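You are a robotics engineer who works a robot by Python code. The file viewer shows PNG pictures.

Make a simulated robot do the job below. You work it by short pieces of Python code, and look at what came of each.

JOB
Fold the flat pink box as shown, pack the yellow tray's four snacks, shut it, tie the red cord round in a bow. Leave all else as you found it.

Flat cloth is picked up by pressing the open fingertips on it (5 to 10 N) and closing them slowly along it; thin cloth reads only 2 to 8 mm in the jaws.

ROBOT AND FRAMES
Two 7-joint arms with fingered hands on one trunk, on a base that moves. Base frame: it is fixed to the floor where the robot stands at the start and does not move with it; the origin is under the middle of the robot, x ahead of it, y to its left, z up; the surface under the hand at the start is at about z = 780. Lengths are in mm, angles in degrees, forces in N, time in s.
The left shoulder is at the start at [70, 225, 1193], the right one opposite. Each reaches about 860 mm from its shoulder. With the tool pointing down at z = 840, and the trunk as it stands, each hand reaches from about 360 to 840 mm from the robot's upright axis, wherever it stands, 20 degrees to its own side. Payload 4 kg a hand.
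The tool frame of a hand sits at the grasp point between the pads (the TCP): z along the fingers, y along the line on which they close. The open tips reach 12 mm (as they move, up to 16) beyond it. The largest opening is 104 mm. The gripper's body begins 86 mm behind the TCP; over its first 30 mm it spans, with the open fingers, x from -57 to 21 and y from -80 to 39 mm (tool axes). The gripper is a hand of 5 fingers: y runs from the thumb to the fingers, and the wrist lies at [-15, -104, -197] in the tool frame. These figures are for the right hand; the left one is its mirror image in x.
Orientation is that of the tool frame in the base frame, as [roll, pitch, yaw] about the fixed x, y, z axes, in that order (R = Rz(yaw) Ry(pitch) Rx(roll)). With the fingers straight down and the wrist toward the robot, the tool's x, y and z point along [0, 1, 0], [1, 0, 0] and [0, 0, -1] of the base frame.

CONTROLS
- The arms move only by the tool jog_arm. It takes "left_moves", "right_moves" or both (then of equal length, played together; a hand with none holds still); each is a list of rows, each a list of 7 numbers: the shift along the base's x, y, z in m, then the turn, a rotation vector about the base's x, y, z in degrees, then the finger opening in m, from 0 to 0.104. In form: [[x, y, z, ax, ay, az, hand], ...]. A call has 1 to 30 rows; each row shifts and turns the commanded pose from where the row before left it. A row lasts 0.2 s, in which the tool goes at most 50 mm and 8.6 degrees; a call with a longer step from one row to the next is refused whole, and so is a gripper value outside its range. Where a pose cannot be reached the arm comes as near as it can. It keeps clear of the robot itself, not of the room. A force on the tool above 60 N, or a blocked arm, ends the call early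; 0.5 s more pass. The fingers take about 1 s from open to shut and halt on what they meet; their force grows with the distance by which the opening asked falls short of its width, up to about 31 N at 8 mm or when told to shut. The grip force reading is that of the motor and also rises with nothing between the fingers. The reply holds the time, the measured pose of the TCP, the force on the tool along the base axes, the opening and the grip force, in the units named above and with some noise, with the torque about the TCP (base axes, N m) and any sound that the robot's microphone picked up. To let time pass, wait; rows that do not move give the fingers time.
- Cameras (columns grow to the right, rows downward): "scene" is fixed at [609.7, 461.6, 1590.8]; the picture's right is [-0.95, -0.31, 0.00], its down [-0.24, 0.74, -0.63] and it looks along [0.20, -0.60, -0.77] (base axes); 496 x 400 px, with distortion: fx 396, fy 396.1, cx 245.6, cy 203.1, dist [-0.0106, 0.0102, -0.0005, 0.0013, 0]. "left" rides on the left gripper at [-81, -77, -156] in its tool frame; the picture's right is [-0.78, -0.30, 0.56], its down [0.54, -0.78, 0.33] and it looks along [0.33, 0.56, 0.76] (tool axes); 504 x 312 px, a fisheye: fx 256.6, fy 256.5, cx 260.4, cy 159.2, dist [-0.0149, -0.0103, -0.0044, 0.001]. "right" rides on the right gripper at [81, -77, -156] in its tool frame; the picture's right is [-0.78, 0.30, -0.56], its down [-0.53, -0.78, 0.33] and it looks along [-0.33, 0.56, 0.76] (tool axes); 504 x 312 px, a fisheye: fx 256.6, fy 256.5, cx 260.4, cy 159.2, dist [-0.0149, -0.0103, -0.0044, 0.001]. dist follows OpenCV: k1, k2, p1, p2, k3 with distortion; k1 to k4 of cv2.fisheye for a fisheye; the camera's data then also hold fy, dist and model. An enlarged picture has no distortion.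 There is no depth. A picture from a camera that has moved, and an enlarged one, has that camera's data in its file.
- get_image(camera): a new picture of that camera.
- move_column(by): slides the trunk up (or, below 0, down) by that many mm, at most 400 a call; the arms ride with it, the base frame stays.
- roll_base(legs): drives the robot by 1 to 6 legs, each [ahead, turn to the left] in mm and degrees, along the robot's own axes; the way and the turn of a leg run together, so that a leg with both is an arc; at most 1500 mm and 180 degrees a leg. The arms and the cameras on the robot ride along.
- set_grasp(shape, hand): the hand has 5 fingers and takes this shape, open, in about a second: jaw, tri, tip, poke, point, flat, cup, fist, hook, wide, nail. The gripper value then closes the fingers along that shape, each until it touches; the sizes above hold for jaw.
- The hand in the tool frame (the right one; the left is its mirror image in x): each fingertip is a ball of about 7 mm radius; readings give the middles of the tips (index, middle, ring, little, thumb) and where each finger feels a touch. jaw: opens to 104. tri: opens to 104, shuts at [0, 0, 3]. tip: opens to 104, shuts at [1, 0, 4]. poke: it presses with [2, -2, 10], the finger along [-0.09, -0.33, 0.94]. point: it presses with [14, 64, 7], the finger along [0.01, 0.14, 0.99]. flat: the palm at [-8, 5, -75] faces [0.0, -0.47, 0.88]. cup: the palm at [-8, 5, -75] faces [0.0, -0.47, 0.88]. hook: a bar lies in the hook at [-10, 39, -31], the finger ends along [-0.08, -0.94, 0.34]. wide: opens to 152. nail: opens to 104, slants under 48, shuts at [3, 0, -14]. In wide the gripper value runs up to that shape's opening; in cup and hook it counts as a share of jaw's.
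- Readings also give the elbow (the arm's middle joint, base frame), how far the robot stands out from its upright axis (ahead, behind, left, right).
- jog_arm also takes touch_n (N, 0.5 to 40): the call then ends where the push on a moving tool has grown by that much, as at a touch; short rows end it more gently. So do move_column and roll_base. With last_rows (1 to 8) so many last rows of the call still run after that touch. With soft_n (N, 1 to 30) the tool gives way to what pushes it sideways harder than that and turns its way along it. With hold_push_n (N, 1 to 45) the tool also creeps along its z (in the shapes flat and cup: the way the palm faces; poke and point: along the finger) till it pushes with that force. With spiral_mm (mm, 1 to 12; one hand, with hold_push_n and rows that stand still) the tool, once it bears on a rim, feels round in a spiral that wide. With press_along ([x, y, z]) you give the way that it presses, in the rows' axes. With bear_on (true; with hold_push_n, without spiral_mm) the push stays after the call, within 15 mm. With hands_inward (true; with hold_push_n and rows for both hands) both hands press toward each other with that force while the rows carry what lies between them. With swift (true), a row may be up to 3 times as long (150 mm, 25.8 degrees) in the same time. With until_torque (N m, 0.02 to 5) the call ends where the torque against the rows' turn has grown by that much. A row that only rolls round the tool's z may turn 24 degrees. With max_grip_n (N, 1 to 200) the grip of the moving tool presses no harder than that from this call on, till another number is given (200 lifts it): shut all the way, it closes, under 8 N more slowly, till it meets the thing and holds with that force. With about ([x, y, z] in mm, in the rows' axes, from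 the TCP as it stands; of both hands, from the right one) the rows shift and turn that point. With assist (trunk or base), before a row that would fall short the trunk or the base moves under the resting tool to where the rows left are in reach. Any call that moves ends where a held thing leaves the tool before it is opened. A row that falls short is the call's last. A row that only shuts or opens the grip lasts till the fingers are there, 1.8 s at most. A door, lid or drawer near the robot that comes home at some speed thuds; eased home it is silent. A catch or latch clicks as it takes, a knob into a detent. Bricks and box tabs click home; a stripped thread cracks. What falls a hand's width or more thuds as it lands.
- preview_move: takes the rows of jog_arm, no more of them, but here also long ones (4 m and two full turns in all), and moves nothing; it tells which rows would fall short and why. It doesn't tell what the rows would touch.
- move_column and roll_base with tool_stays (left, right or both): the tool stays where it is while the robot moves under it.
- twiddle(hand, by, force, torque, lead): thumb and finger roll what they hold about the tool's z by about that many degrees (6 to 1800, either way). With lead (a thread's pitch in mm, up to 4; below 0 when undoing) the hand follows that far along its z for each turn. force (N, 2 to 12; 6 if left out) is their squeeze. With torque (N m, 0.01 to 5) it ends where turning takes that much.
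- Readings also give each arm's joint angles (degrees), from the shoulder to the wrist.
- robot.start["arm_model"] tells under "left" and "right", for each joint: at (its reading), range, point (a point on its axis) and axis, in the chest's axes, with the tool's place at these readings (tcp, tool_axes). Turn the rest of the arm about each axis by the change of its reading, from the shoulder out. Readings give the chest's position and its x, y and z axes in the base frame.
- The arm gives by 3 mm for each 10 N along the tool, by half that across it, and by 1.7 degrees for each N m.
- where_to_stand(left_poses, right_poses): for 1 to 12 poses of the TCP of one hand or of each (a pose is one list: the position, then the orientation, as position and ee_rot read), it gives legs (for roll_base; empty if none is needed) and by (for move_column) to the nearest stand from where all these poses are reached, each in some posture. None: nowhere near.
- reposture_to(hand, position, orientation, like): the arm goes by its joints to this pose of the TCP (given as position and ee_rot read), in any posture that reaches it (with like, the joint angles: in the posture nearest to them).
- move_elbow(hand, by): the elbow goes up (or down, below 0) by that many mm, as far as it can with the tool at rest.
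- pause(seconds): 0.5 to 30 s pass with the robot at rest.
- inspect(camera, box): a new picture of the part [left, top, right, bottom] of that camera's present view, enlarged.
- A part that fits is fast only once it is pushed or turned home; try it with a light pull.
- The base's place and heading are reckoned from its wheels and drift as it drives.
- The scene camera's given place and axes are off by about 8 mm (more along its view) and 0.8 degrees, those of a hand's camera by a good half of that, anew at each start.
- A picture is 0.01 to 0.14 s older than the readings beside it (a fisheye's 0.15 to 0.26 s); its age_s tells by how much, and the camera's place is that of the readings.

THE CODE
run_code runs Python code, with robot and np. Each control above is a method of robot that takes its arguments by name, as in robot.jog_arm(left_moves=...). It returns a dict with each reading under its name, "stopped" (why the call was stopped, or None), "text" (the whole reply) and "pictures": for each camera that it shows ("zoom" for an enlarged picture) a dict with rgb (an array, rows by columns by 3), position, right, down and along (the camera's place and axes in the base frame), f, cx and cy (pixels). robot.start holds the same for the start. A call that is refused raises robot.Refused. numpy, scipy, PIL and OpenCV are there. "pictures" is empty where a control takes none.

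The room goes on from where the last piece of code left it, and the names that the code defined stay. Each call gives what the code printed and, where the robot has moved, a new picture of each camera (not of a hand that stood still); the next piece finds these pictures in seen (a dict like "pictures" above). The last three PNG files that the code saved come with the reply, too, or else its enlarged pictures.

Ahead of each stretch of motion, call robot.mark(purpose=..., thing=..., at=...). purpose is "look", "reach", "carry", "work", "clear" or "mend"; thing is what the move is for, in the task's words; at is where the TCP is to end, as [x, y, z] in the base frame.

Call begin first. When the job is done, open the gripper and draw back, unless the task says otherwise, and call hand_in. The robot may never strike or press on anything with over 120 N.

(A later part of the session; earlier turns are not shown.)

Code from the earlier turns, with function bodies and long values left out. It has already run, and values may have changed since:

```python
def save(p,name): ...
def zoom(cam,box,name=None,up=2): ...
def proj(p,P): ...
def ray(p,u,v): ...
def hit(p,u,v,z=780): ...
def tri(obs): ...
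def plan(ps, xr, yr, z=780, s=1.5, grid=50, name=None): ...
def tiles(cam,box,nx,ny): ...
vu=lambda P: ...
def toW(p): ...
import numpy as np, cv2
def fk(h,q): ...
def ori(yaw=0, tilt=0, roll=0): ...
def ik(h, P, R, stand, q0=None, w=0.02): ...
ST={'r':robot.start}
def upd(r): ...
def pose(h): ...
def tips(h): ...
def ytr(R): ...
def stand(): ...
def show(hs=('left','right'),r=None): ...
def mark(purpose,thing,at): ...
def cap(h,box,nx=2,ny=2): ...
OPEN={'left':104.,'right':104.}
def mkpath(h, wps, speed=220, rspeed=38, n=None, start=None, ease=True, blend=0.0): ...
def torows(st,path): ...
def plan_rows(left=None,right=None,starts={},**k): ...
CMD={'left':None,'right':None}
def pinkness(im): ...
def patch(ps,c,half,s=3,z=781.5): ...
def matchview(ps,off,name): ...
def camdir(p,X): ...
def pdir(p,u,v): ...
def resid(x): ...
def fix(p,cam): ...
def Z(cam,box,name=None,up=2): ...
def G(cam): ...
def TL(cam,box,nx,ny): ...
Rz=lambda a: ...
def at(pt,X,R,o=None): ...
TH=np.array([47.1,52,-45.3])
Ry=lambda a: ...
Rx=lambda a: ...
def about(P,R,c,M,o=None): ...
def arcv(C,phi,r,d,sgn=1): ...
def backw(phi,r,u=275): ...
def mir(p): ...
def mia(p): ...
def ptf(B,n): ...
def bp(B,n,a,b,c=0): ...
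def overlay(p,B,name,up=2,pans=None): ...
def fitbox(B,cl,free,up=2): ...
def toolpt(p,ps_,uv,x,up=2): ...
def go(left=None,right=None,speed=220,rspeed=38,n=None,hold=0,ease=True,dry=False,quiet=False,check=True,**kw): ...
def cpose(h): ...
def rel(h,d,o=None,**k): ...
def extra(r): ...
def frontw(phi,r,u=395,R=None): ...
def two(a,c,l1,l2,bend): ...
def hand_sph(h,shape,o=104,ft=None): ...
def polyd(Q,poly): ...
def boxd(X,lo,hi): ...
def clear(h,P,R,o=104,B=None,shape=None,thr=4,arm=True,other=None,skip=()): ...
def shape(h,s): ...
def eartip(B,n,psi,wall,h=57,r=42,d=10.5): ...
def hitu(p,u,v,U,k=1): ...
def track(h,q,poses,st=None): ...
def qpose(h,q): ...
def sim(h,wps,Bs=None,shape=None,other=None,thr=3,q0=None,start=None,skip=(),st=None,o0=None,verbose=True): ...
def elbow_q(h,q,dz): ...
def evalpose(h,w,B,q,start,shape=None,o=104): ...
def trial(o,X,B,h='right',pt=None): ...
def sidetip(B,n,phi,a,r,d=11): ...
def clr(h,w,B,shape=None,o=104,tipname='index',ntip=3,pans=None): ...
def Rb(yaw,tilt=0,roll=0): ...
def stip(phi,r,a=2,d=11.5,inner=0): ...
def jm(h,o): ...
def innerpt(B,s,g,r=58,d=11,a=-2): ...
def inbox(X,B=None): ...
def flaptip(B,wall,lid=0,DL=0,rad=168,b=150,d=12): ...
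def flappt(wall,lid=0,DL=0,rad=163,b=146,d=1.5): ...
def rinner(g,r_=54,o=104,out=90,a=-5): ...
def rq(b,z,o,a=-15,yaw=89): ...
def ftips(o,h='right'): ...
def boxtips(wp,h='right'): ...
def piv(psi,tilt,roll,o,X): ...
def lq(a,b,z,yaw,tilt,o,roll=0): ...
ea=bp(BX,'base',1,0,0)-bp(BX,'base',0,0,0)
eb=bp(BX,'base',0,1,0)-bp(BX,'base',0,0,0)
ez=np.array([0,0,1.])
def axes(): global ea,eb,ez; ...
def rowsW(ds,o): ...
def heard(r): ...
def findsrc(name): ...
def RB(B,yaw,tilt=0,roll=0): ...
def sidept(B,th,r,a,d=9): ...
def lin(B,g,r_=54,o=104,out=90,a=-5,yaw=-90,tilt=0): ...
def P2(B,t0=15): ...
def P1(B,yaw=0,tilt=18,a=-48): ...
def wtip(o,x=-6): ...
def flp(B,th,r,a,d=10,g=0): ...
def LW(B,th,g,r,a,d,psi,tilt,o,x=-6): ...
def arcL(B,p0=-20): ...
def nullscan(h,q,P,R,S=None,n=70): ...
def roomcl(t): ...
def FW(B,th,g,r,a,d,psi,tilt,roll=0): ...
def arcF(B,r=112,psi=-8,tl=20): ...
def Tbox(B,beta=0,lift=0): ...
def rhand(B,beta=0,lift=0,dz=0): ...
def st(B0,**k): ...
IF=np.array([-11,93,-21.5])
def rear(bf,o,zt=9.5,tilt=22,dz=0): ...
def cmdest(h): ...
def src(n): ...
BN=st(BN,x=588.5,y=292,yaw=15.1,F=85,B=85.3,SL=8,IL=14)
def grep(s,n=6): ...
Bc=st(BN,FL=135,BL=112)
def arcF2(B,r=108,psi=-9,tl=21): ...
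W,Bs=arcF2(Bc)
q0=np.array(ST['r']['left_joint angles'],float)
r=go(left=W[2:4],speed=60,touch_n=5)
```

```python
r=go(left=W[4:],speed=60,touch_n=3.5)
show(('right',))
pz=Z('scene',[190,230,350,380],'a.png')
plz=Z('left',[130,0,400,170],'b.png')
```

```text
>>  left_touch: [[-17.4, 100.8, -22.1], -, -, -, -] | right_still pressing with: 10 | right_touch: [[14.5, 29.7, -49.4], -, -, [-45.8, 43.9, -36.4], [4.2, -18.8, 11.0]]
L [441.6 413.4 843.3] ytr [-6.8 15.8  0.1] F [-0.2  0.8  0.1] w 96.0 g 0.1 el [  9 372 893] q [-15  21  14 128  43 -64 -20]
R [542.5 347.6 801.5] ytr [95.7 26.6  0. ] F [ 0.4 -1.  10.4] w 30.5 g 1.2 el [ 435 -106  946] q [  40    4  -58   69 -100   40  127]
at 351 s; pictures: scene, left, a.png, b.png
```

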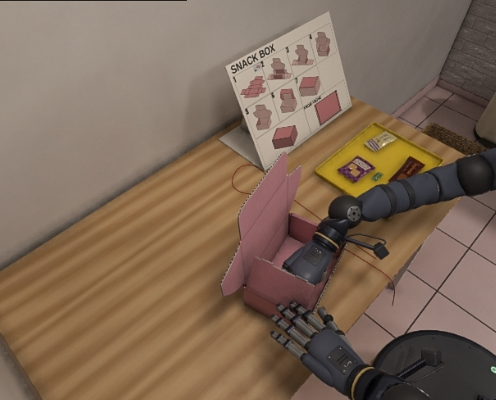

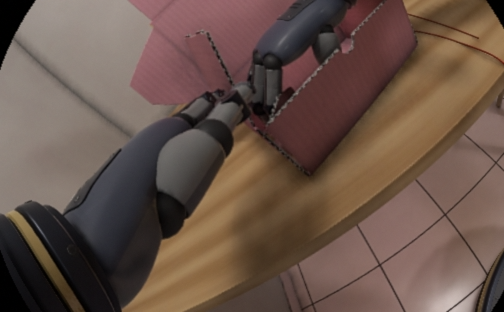

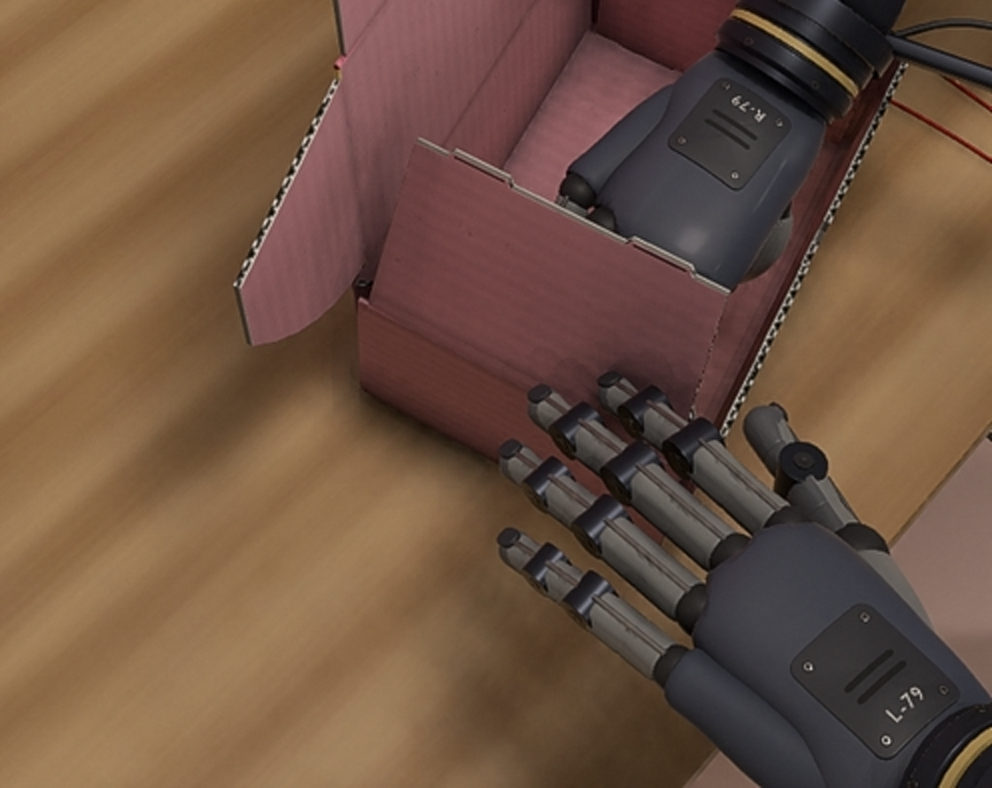

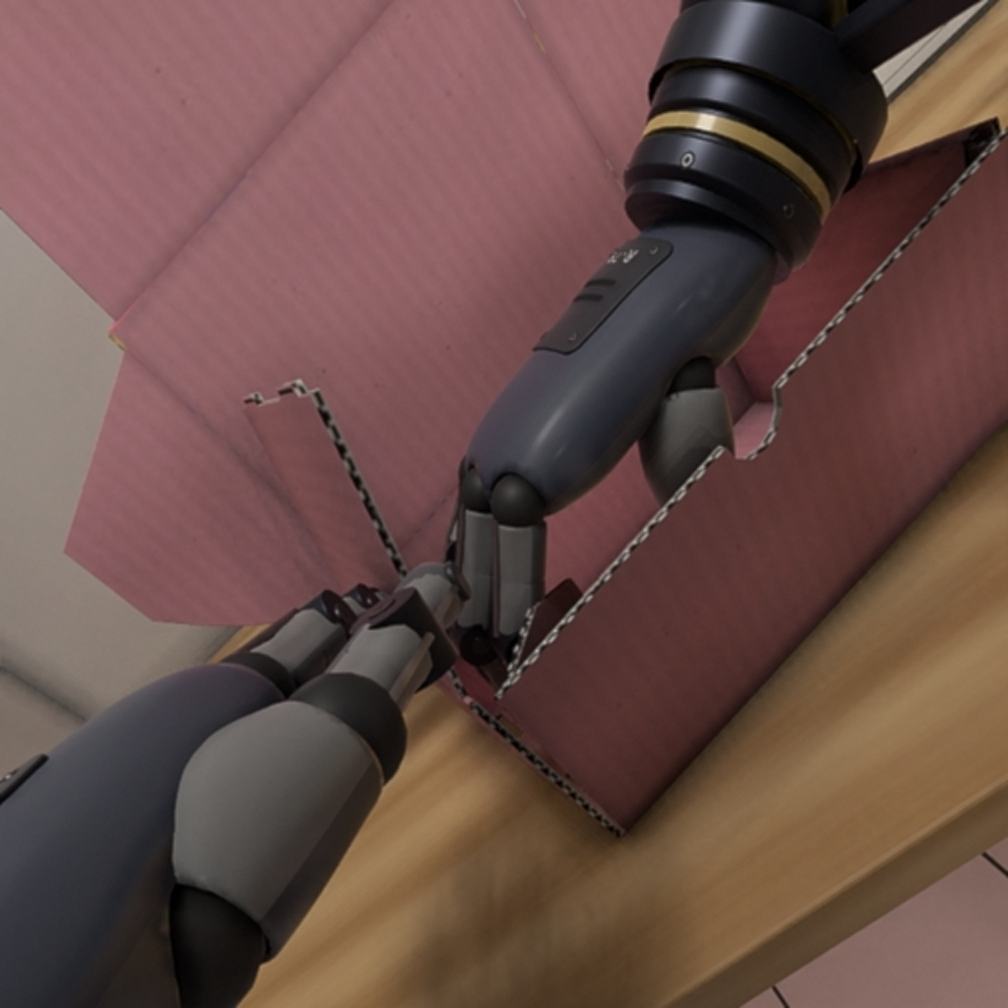

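```python
B=BN
Bs52=st(BN,SL=52,IL=20,FL=86,BL=86)
Pj=LW(B,52,20,140,-32,34,-30,12,104)[0]
print('left retreat')
mid=(0.5*(Pj[0]+pose('left')[0])+15*eb,RB(B,-26,14),104)
q,cur=sim('left',[Pj],[Bs52],'flat',thr=6,start=(Pj[0]+[0,0,1],Pj[1]))
print(inbox(Pj[0]+Pj[1]@IF),inbox(Pj[0]+Pj[1]@(TH*[-1,1,1])),boxtips(Pj,'left'))
sim('left',[Pj],[Bs52],'jaw',thr=10,start=(Pj[0]+[0,0,1],Pj[1]),q0=q)
print('right')
P0,R0=pose('right'); X=P0+R0@ftips(32)[4]
wo=at(ftips(72)[4],X,RB(BN,81,25),72); print(boxtips(wo))
up=(wo[0]+62*ez-4*eb,RB(BN,81,18),72)
Ra=RB(BN,86,-14)
anc=at(jm('right',104),bp(BN,'base',-6,-52,9),Ra,104)
over=(bp(BN,'base',-12,-20,104),RB(BN,84,2),90)
over2=(anc[0]+62*ez+8*eb,RB(BN,86,-10),104)
print(boxtips(up),boxtips(over),boxtips(over2),boxtips(anc))
sim('right',[wo,up,over,over2,anc],Bs52,'jaw',thr=6)
```

```text
left retreat
  0 [448 508 881] q [ -5  37  20 113  65 -73 -30] el [ 43 464 933]  index-IL -5, thumb-IL 1
[-10.2 192.3 138.6] [-67.3 183.5 153.3] [[ -31.9  210.6  106.6]
 [ -23.4  225.3  106.6]
 [ -14.8  240.   110.7]
 [ -13.4  256.5  128.6]
 [-130.   274.1   83.3]]
  0 [448 508 881] q [ -5  37  20 113  65 -73 -30] el [ 43 464 933]  
right
[[-26.7 125.   40.9]
 [ -9.9 122.4  40.9]
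 [  6.7 118.9  45. ]
 [ 20.2 108.1  59.5]
 [-33.2  45.6   5.5]]
[[-26.5 122.5  97.9]
 [ -9.7 119.8  97.9]
 [  7.1 116.9 102. ]
 [ 20.8 107.9 117.5]
 [-33.6  39.4  72.4]] [[-12.5  32.4 101.8]
 [  4.4  30.7 101.8]
 [ 21.4  29.8 105.8]
 [ 36.   25.1 123.8]
 [-17.5 -72.6  99.7]] [[ -22.9  -41.7   75. ]
 [  -5.9  -42.9   75. ]
 [  11.2  -42.4   78.7]
 [  26.1  -43.3   98. ]
 [ -25.1 -158.8   97.1]] [[ -23.   -50.8    9. ]
 [  -6.   -52.     9. ]
 [  11.1  -51.3   12.6]
 [  26.2  -50.8   31.8]
 [ -25.  -166.1   39.2]]
  0 [540 366 809] q [  42    1  -59   66 -102   40  130] el [440 -89 958]  thumb-table 1, thumb-base -2, index-FL -8, middle-FL -7, ring-BL -2, little-BL -7, index-SL 5
  1 [541 362 871] q [  51    2  -62   74 -111   49  149] el [471 -87 992]  index-FL -1, middle-FL 2, ring-BL -1, little-BL -7
  2 [582 270 887] q [  59   10  -63   78 -107   66  151] el [ 506 -125 1032]  
  3 [594 191 872] q [  61   17  -66   83 -107   76  151] el [ 515 -163 1044]  thumb-TR 3, thumb-IR 5
  4 [596 183 810] q [  57   15  -70   77 -111   72  148] el [ 505 -155 1026]  index-table 6, middle-table 5, index-base 3, middle-base 2, ring-base 5
at 351 s; pictures: none, as the robot has not moved
```

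```python
Pj=LW(B,52,20,140,-32,46,-30,12,104)[0]
mark('reach','left inner wall of the pink box',Pj[0])
mid=FW(BN,66,0,118,-34,16,-22,15)[0]
sim('left',[mid,Pj],None,'flat')
go(left=[mid,Pj],speed=120,quiet=True)
shape('left','jaw'); OPEN['left']=104; CMD['left']=None
show()
pz=Z('scene',[190,230,350,380],'a.png')
```

```text
0 [429 469 838] q [-16  27  20 121  54 -63 -26] el [  1 403 908]  
  1 [445 519 877] q [ -6  38  21 112  67 -71 -31] el [ 38 470 938]  
  >>  right_still pressing with: 10 | right_touch: [[15.2, 29.2, -49.3], -, -, [-45.6, 43.2, -35.7], [4.2, -19.3, 9.9]]
left jaw 99.9 [[-5.2, 60.0, 2.1], [9.7, 61.0, 2.9], [27.5, 67.8, -2.3], [44.6, 62.3, -21.6], [-9.2, -52.3, 3.7]]
L [444.2 517.  877.1] ytr [-14.9  11.7   0. ] F [-0.1 -0.3  0.2] w 99.9 g 0.0 el [ 39 471 938] q [ -6  38  21 112  66 -72 -31]
R [542.9 347.8 801.5] ytr [95.6 26.6  0. ] F [-1.5 -1.7 11.8] w 30.5 g 0.9 el [ 436 -109  948] q [ 40   4 -58  68 -99  40 127]
at 354 s; pictures: scene, left, a.png
```

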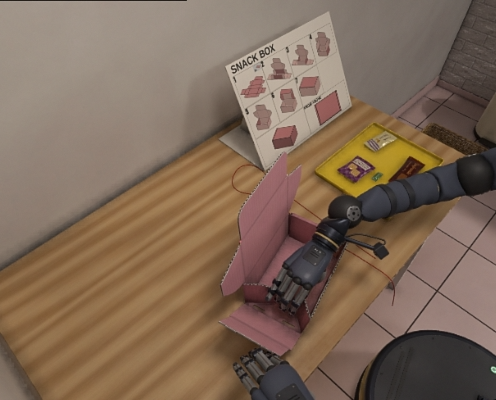

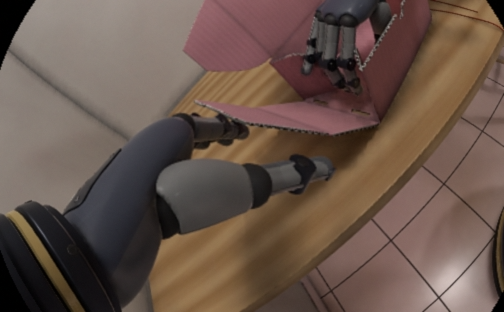

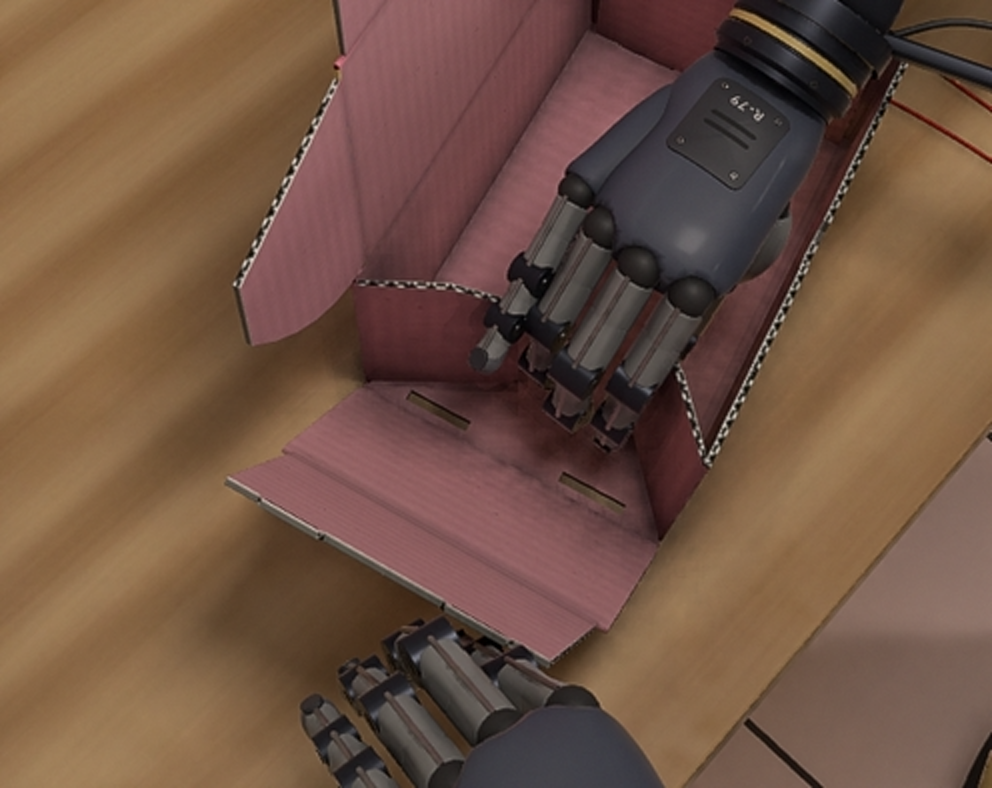

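```python
plz=Z('left',[150,0,420,170],'b.png')
B1=st(BN,SL=40,IL=20,FL=135,BL=112)
fitbox(B1,[(pz,(357,282),'B',(150.5,105.3)),(pz,(709,466),'F',(-150.5,105.3)),(pz,(366,383),'base',(67.5,108)),(pz,(660,540),'base',(-67.5,108)),(pz,(226,481),'IL',(62,279.5)),(pz,(550,665),'IL',(-62,279.5)),(pz,(283,452),'SL',(68.5,192)),(pz,(607,630),'SL',(-68.5,192))],['x','y','yaw','F','B','SL','IL'])
overlay(plz,B1,'b.png')
print([np.round(inbox(t),1) for t in tips('left')])
```

```text
{'x': 591.1, 'y': 292.9, 'yaw': 15.8, 'F': 84.1, 'B': 86.8, 'SL': 42.5, 'IL': 17.0} res [0.8 1.4 1.  1.1 1.2 0.5 0.7 0.9]
[array([-32. , 220.7, 104.2]), array([-23.6, 233. , 103.6]), array([ -9.8, 245.6, 110.1]), array([ -9.3, 265.1, 127.9]), array([-129. ,  272. ,   79.9])]
at 354 s; pictures: b.png
```

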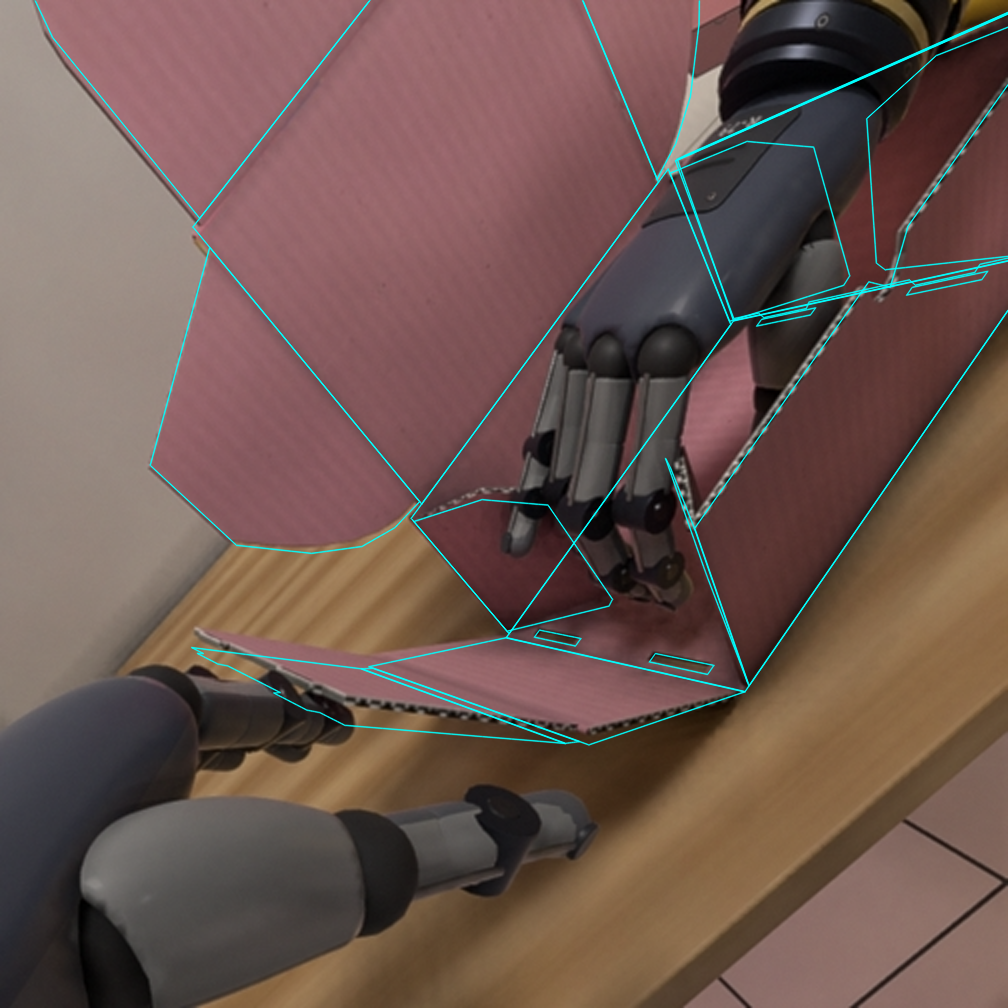

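```python
BN=st(BN,x=589.5,y=292,yaw=15.4,F=84.5,B=86); BX=BN; axes(); B=BN
Lp=LW(B,58,18,140,-28,9,-36,12,104)[0]
Bs58=st(BN,SL=58,IL=18,FL=87,BL=87)
sim('left',[Lp],Bs58,'jaw',thr=4)
mark('work','left side wall of the pink box',Lp[0])
go(left=[Lp],speed=60)
P0,R0=pose('right'); X=P0+R0@ftips(31)[4]
wps=[at(ftips(31+57*s)[4],X,RB(BN,80.3,26.6+4.4*s),31+57*s) for s in (0.33,0.66,1)]
print(boxtips(wps[-1]))
sim('right',wps,Bs58,'jaw',thr=6,skip=('thumb-table','thumb-base'))
mark('clear','left ears of the pink box',wps[-1][0])
OPEN['right']=31; CMD['right']=None
r=go(right=wps,n=7,hold=1,hold_push_n=8,bear_on=True)
print(inbox(np.array(tips('right'))))
plz=Z('left',[150,0,420,170],'b.png')
```

```text
0 [463 480 896] q [ -1  39  15 114  67 -74 -29] el [ 60 478 939]  index-IL -2, middle-IL 4
  >>  right_still pressing with: 10 | right_touch: [[13.8, 28.9, -48.9], -, -, [-45.7, 42.9, -35.6], [3.4, -18.6, 11.4]]
L [464.1 480.5 897. ] ytr [-20.4  11.8   0.4] F [ 0.7 -0.5 -0.2] w 99.1 g 0.1 el [ 63 479 940] q [ -1  39  15 114  67 -74 -28]
[[-24.7 135.3  57.5]
 [ -7.9 132.4  57.5]
 [  8.6 128.4  61.4]
 [ 21.5 114.7  75.6]
 [-33.8  46.5   5.7]]
  0 [542 356 806] q [ 40   3 -57  68 -98  39 125] el [ 433 -103  947]  index-FL -4, middle-FL -5, ring-BL 3
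  1 [541 363 812] q [ 40   2 -56  67 -97  39 124] el [431 -97 947]  index-FL -8, middle-FL -3, ring-BL -4, little-BL -1
  2 [540 371 818] q [ 40   1 -56  66 -96  38 122] el [429 -92 947]  index-FL 3, little-BL -4, index-SL 1, middle-SL 2
  >>  left_touch: [[-13.0, 59.1, -15.9], -, -, -, -] | right_still pressing with: 8 | right_touch: [[11.0, 63.4, 7.6], -, -, -, [4.0, -65.5, 6.5]]
R [540.  373.1 822.5] ytr [95.6 30.7  0. ] F [-0.6  3.9 16.2] w 92.6 g 7.2 el [433 -90 953] q [ 40   1 -56  66 -97  38 124]
[[-24.6 141.3  65. ]
 [ -7.8 134.6  61.5]
 [  7.5 130.7  66.4]
 [ 23.  122.8  84.8]
 [-34.6  41.7   8.2]]
at 357 s; pictures: scene, right, left, b.png
```

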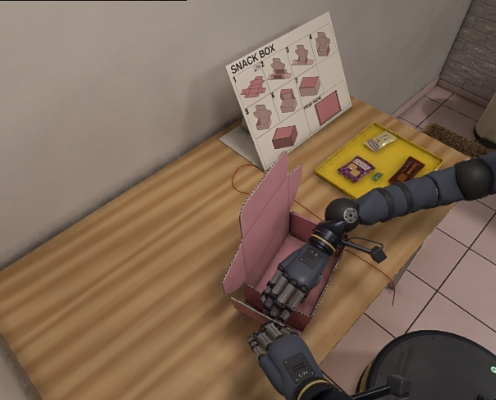

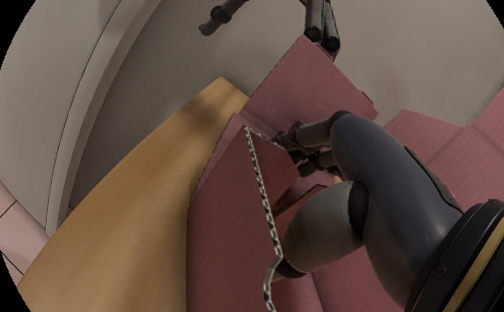

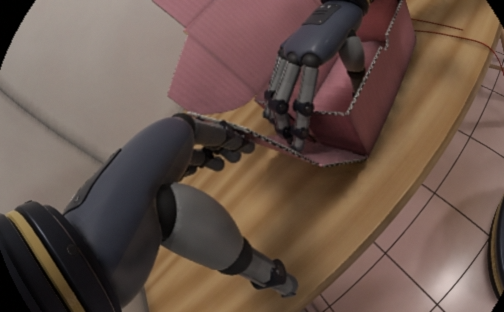

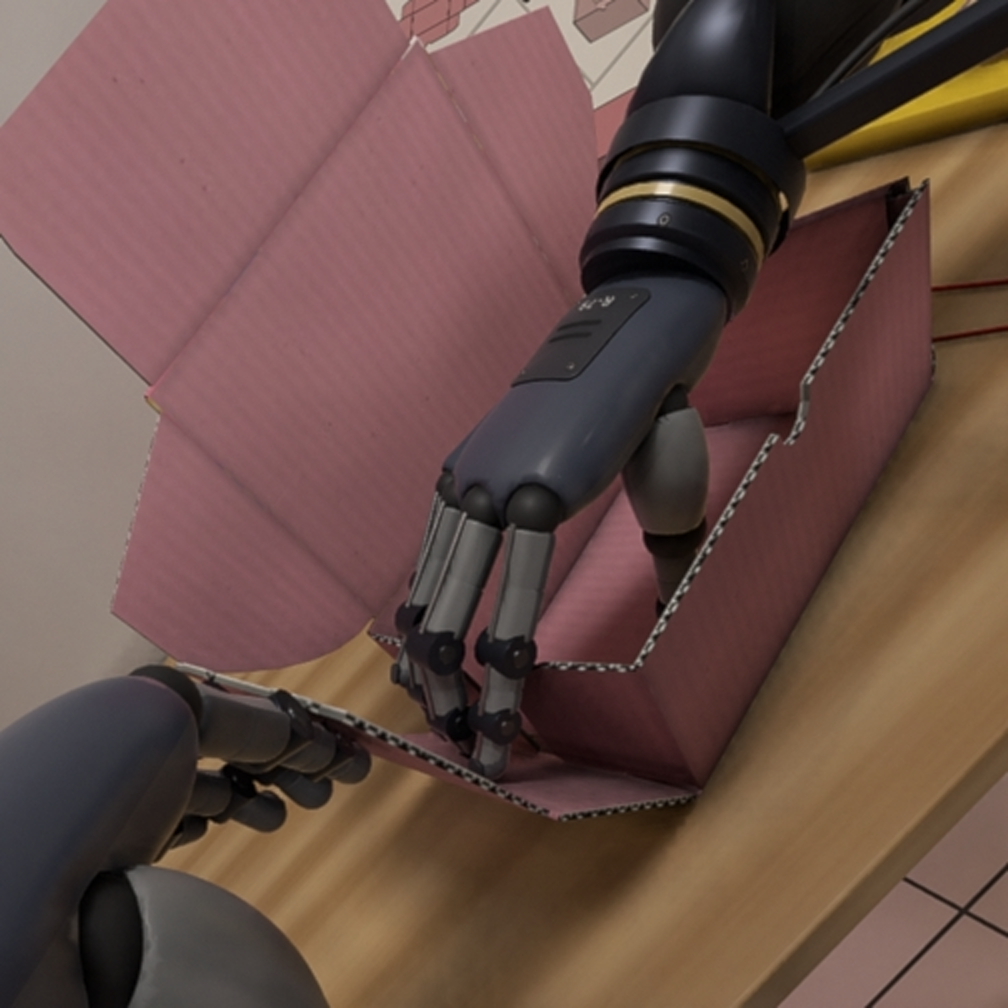

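```python
P0,R0=pose('right')
up=at(jm('right',88),bp(BN,'base',-8,126,106),RB(BN,81,22),88)
Ra=RB(BN,86,-14)
anc=at(jm('right',104),bp(BN,'base',-6,-50,15),Ra,104)
mid=(bp(BN,'base',-14,30,112),RB(BN,83,4),92)
over=(bp(BN,'base',-12,-60,104),RB(BN,85,-6),100)
over2=(anc[0]+62*ez+8*eb,RB(BN,86,-12),104)
for w in (up,mid,over,over2,anc): print(boxtips(w)[[0,4]].tolist())
sim('right',[up,mid,over,over2,anc],Bs58,'jaw',thr=8,other=(*pose('left'),104,'jaw'))
mark('reach','floor of the pink box, to steady it',anc[0])
CMD['right']=cmdest('right')
r=go(right=[up,mid,over,over2,anc],speed=130)
print(inbox(np.array(tips('right'))))
plz=Z('left',[150,0,450,190],'b.png')
```

```text
[[-24.8, 128.7, 106.0], [-33.9, 32.8, 68.8]]
[[-13.5, 83.5, 111.7], [-20.5, -23.3, 105.7]]
[[-13.1, -3.4, 94.1], [-17.1, -117.7, 107.6]]
[[-22.9, -40.2, 79.0], [-25.0, -156.4, 105.2]]
[[-23.0, -48.8, 15.0], [-25.0, -164.1, 45.2]]
  0 [543 362 874] q [  49    3  -60   74 -107   46  145] el [466 -95 985]  
  1 [568 317 895] q [  60    4  -64   73 -109   64  153] el [ 500  -88 1037]  
  2 [594 231 887] q [  62   12  -65   78 -106   73  151] el [ 515 -136 1049]  
  3 [595 193 878] q [  62   16  -67   81 -107   77  152] el [ 518 -154 1053]  
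  4 [597 185 816] q [  58   15  -70   77 -110   73  148] el [ 506 -153 1031]  middle-base 8
  >> stopped in row 2 (right hand): the held thing left the tool; the commanded pose is now the measured one 
R [542.2 370.2 823.9] ytr [95.9 29.1  0.5] F [ 0.5 -0.1 -0.5] w 89.8 g 0.0 el [436 -92 952] q [ 41   1 -57  67 -98  39 127]
[[-23.  134.7  62.1]
 [ -6.4 131.9  61.5]
 [  9.4 127.6  65.5]
 [ 23.6 116.8  78.1]
 [-31.7  45.4  13.6]]
at 358 s; pictures: scene, right, b.png
```

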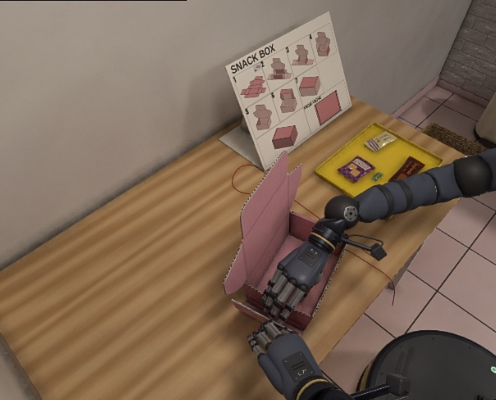

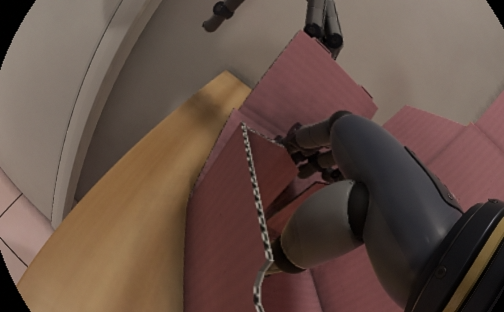

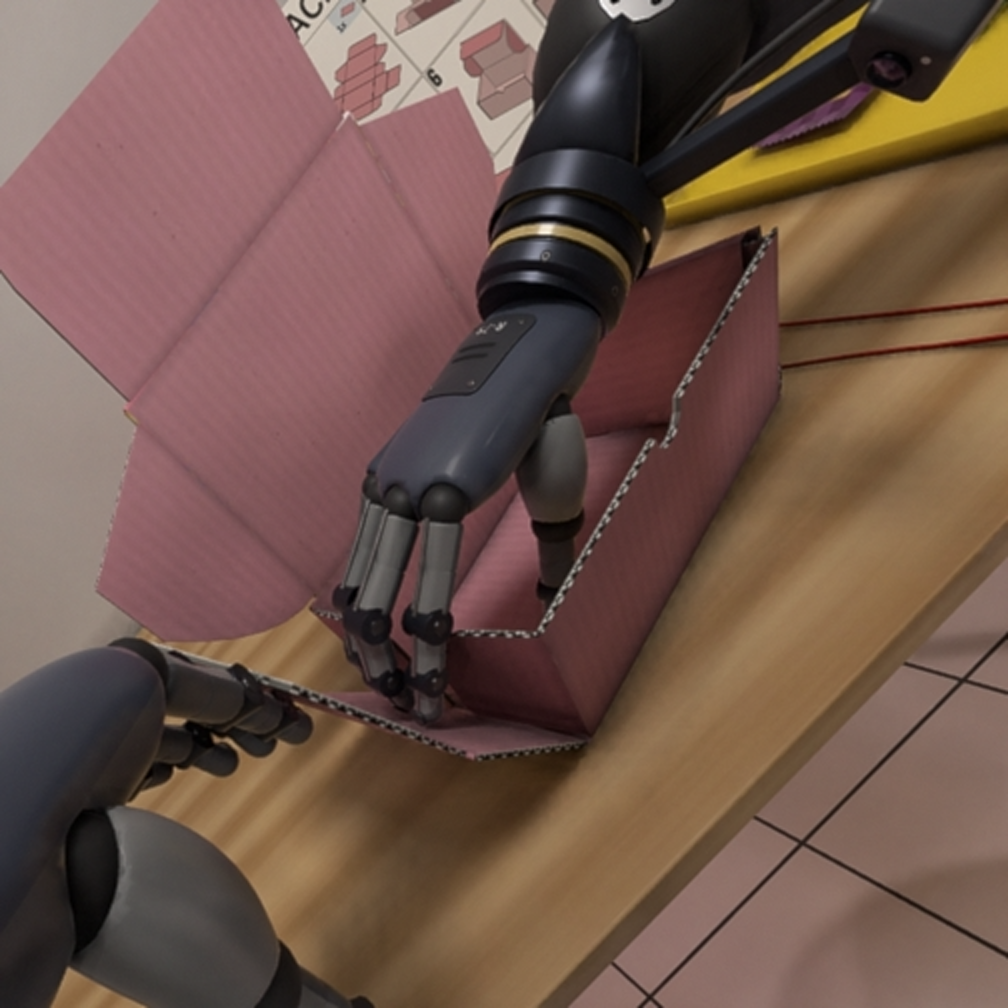

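```python
CMD['right']=None; OPEN['right']=88
r=go(right=[up,mid,over,over2,anc],speed=130)
print(inbox(np.array(tips('right'))))
plz=Z('left',[150,0,450,190],'b.png')
pz=Z('scene',[200,200,360,350],'a.png')
```

```text
R [596.8 184.9 815.5] ytr [ 1.013e+02 -1.420e+01 -1.000e-01] F [ 0.9  0.7 -0.4] w 102.6 g 0.0 el [ 507 -151 1026] q [  58   15  -70   78 -111   73  149]
[[ -23.5  -49.4   15.4]
 [  -7.3  -50.5   14. ]
 [  10.6  -50.4   18.1]
 [  26.   -51.8   35.3]
 [ -25.5 -162.7   45.3]]
at 361 s; pictures: scene, right, b.png, a.png
```

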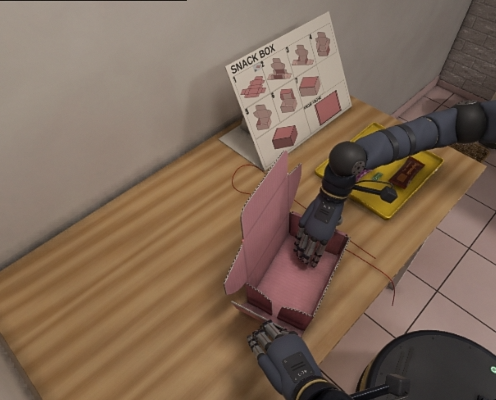

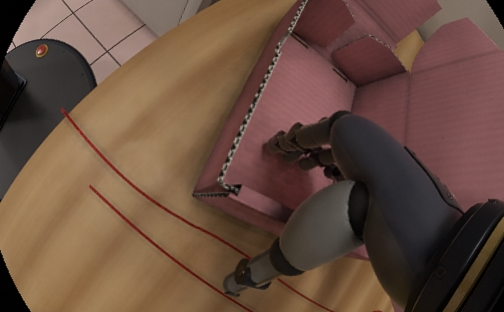

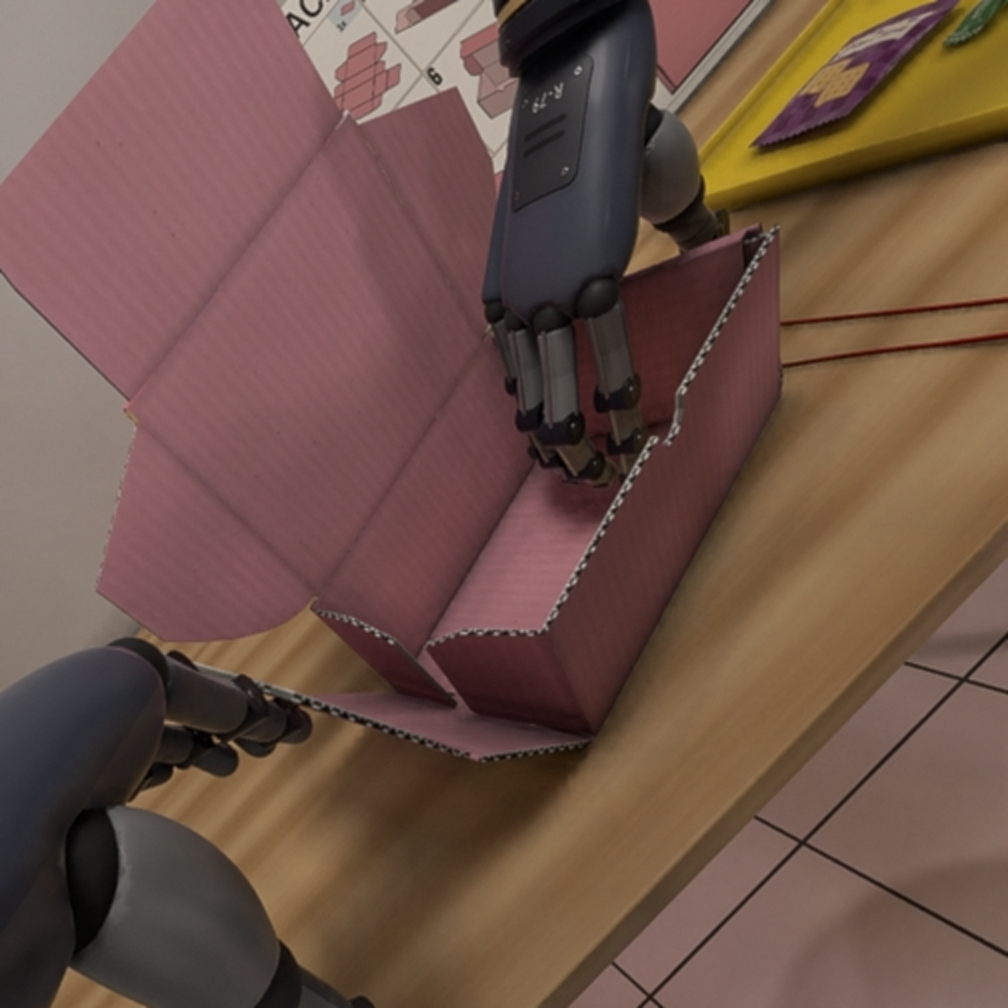

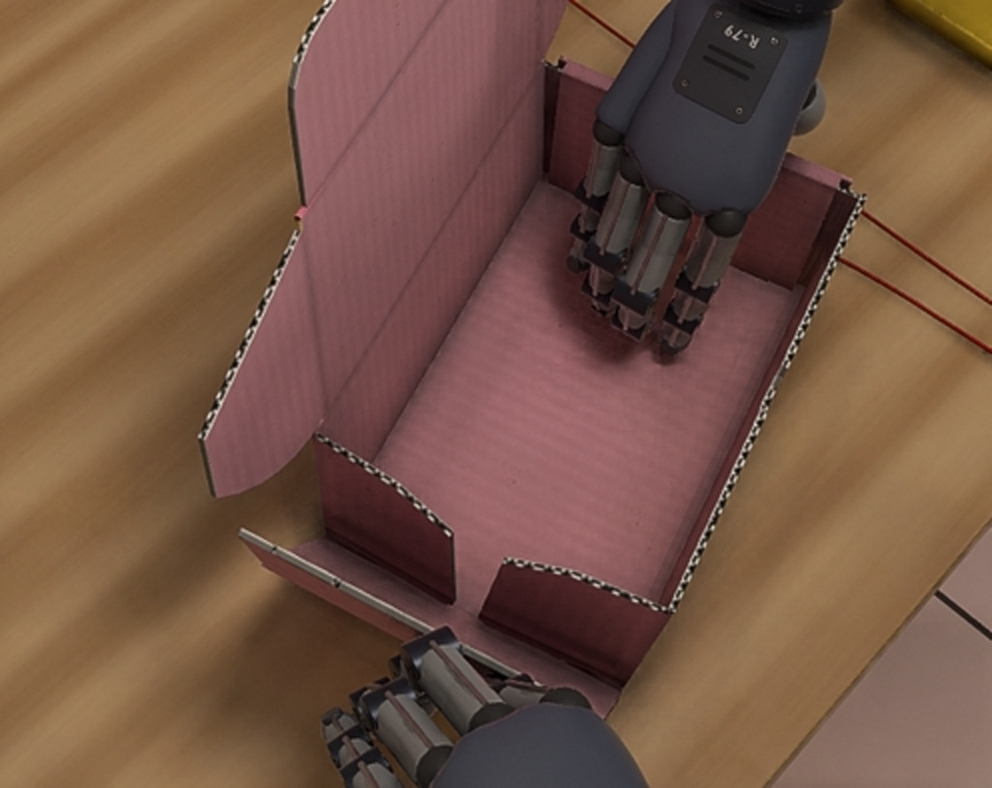

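```python
r=upd(robot.jog_arm(right_moves=rowsW([(0,0,-3),(0,0,-3),(0,0,-2),(0,0,0),(0,0,0),(0,0,0)],104),hold_push_n=14,bear_on=True)); extra(r); CMD['right']=None; show(('right',))
print(inbox(np.array(tips('right'))))
B=st(BN,FL=90,BL=90)
S=[LW(B,75,18,142,-26,9,-47,12,104),LW(B,90,22,144,-22,9,-60,12,104),LW(B,90,50,144,-20,10,-72,11,104),LW(B,90,75,144,-20,10,-82,8,104),LW(B,90,100,146,-20,10,-88,4,100)]
S+=[(lin(B,g,56,o,90,a,-90,tl),st(B,SL=90,IL=g)) for g,o,a,tl in [(120,84,-4,2),(140,64,-4,2),(160,44,-4,4),(176,28,-4,6)]]
sim('left',[s[0] for s in S],[s[1] for s in S],'jaw',thr=4,other=(*pose('right'),104,'jaw'))
for s in S: print(boxtips(s[0],'left')[[0,1,4]].tolist())
```

```text
>>  right_still pressing with: 14 | right_touch: [-, [-6.8, 60.1, 11.3], -, -, -] | Lmean [0.19 0.3  0.21] | Rmean [-0.   -0.72 15.39]
R [596.4 187.3 806.8] ytr [101.3 -12.1  -0.9] F [ 0.9 -1.9 15.7] w 102.1 g 0.1 el [ 501 -160 1023] q [  56   16  -70   78 -111   70  147]
[[ -22.9  -46.4    8.6]
 [  -5.2  -49.3    9.3]
 [  11.   -47.5   11.8]
 [  26.1  -49.6   29.3]
 [ -25.4 -160.8   34.4]]
  0 [481 453 912] q [  7  40   8 111  73 -78 -34] el [ 91 493 949]  index-IL -1
  1 [506 423 916] q [ 17  39   0 105  78 -83 -43] el [135 497 956]  index-IL -1
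  2 [524 408 906] q [ 25  37  -8  96  81 -88 -53] el [174 495 962]  index-IL -0, middle-IL 2
  3 [537 397 890] q [ 32  34 -14  88  81 -93 -61] el [207 490 970]  index-IL -1, middle-IL -1, ring-IL 3
  4 [546 389 870] q [ 35  32 -19  84  79 -95 -66] el [227 483 975]  index-IL -1, middle-IL -2, ring-IL 2
  5 [548 385 853] q [ 36  31 -22  82  77 -94 -69] el [232 478 973]  index-IL -1, middle-IL -2, ring-IL 2
  6 [549 384 836] q [ 35  30 -22  80  76 -93 -70] el [229 475 969]  index-IL -1, middle-IL -2, ring-IL 1
  7 [547 389 822] q [ 33  30 -21  78  77 -91 -74] el [225 474 965]  little-TL -2, index-IL -2, middle-IL -2, ring-IL -0, little-IL -6
  8 [545 395 816] q [ 33  31 -20  76  79 -91 -77] el [222 474 964]  little-BL -6, little-SL -4, little-TL -10, index-IL -3, middle-IL -3, ring-IL -2, little-IL -9
[[-26.0, 136.9, 137.7], [-13.5, 148.5, 137.7], [-101.2, 226.3, 114.4]]
[[-22.0, 95.3, 141.6], [-7.2, 103.8, 141.6], [-75.1, 199.4, 118.3]]
[[-20.0, 71.3, 130.2], [-3.8, 76.6, 130.2], [-50.5, 184.5, 109.0]]
[[-20.0, 56.0, 111.0], [-3.2, 58.3, 111.0], [-30.5, 173.7, 95.9]]
[[-20.0, 48.1, 87.4], [-3.0, 48.7, 87.4], [-18.0, 163.0, 80.9]]
[[-21.0, 51.0, 67.5], [-4.0, 51.0, 67.5], [-15.0, 150.0, 65.6]]
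[[-21.0, 60.6, 50.2], [-4.0, 60.6, 50.2], [-15.0, 139.6, 48.9]]
[[-21.0, 75.5, 37.1], [-4.0, 75.5, 37.1], [-15.0, 134.5, 34.5]]
[[-21.0, 90.1, 30.9], [-4.0, 90.1, 30.9], [-15.0, 133.0, 27.9]]
at 363 s; pictures: scene, right
```

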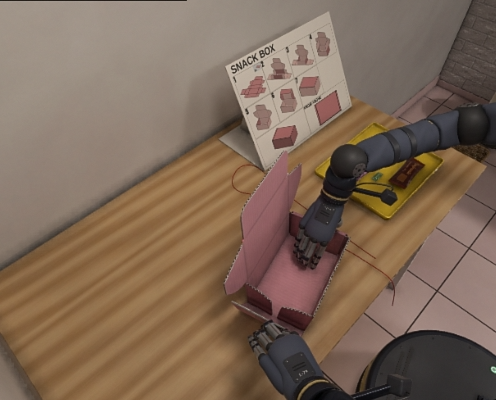

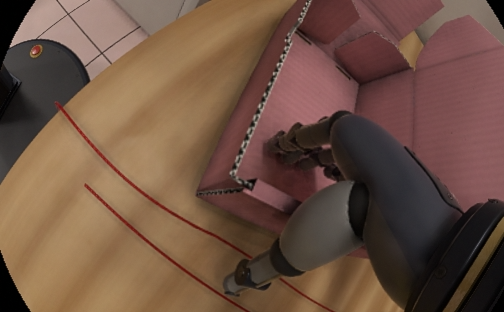

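```python
mark('work','left inner wall of the pink box',S[4][0][0])
r=go(left=[s[0] for s in S[:5]],speed=60,touch_n=6)
print(inbox(np.array(tips('left'))))
plz=Z('left',[150,30,400,220],'b.png')
prz=Z('right',[260,0,440,130],'c.png')
pz=Z('scene',[215,230,345,350],'a.png')
```

```text
>>  left_touch: [-, [8.3, 59.2, 10.7], -, -, -] | right_still pressing with: 14 | right_touch: [-, [-8.3, 62.0, 11.2], -, -, -]
L [545.5 388.2 871.9] ytr [-72.7   3.9   0.3] F [0.6 0.8 0.6] w 95.8 g 0.1 el [232 483 977] q [ 35  32 -20  84  79 -94 -66]
[[-21.7  47.3  89.6]
 [ -3.9  47.8  88.4]
 [ 12.4  48.4  93.9]
 [ 27.7  51.3 112.2]
 [-18.8 162.6  83.1]]
at 369 s; pictures: scene, left, b.png, c.png, a.png
```

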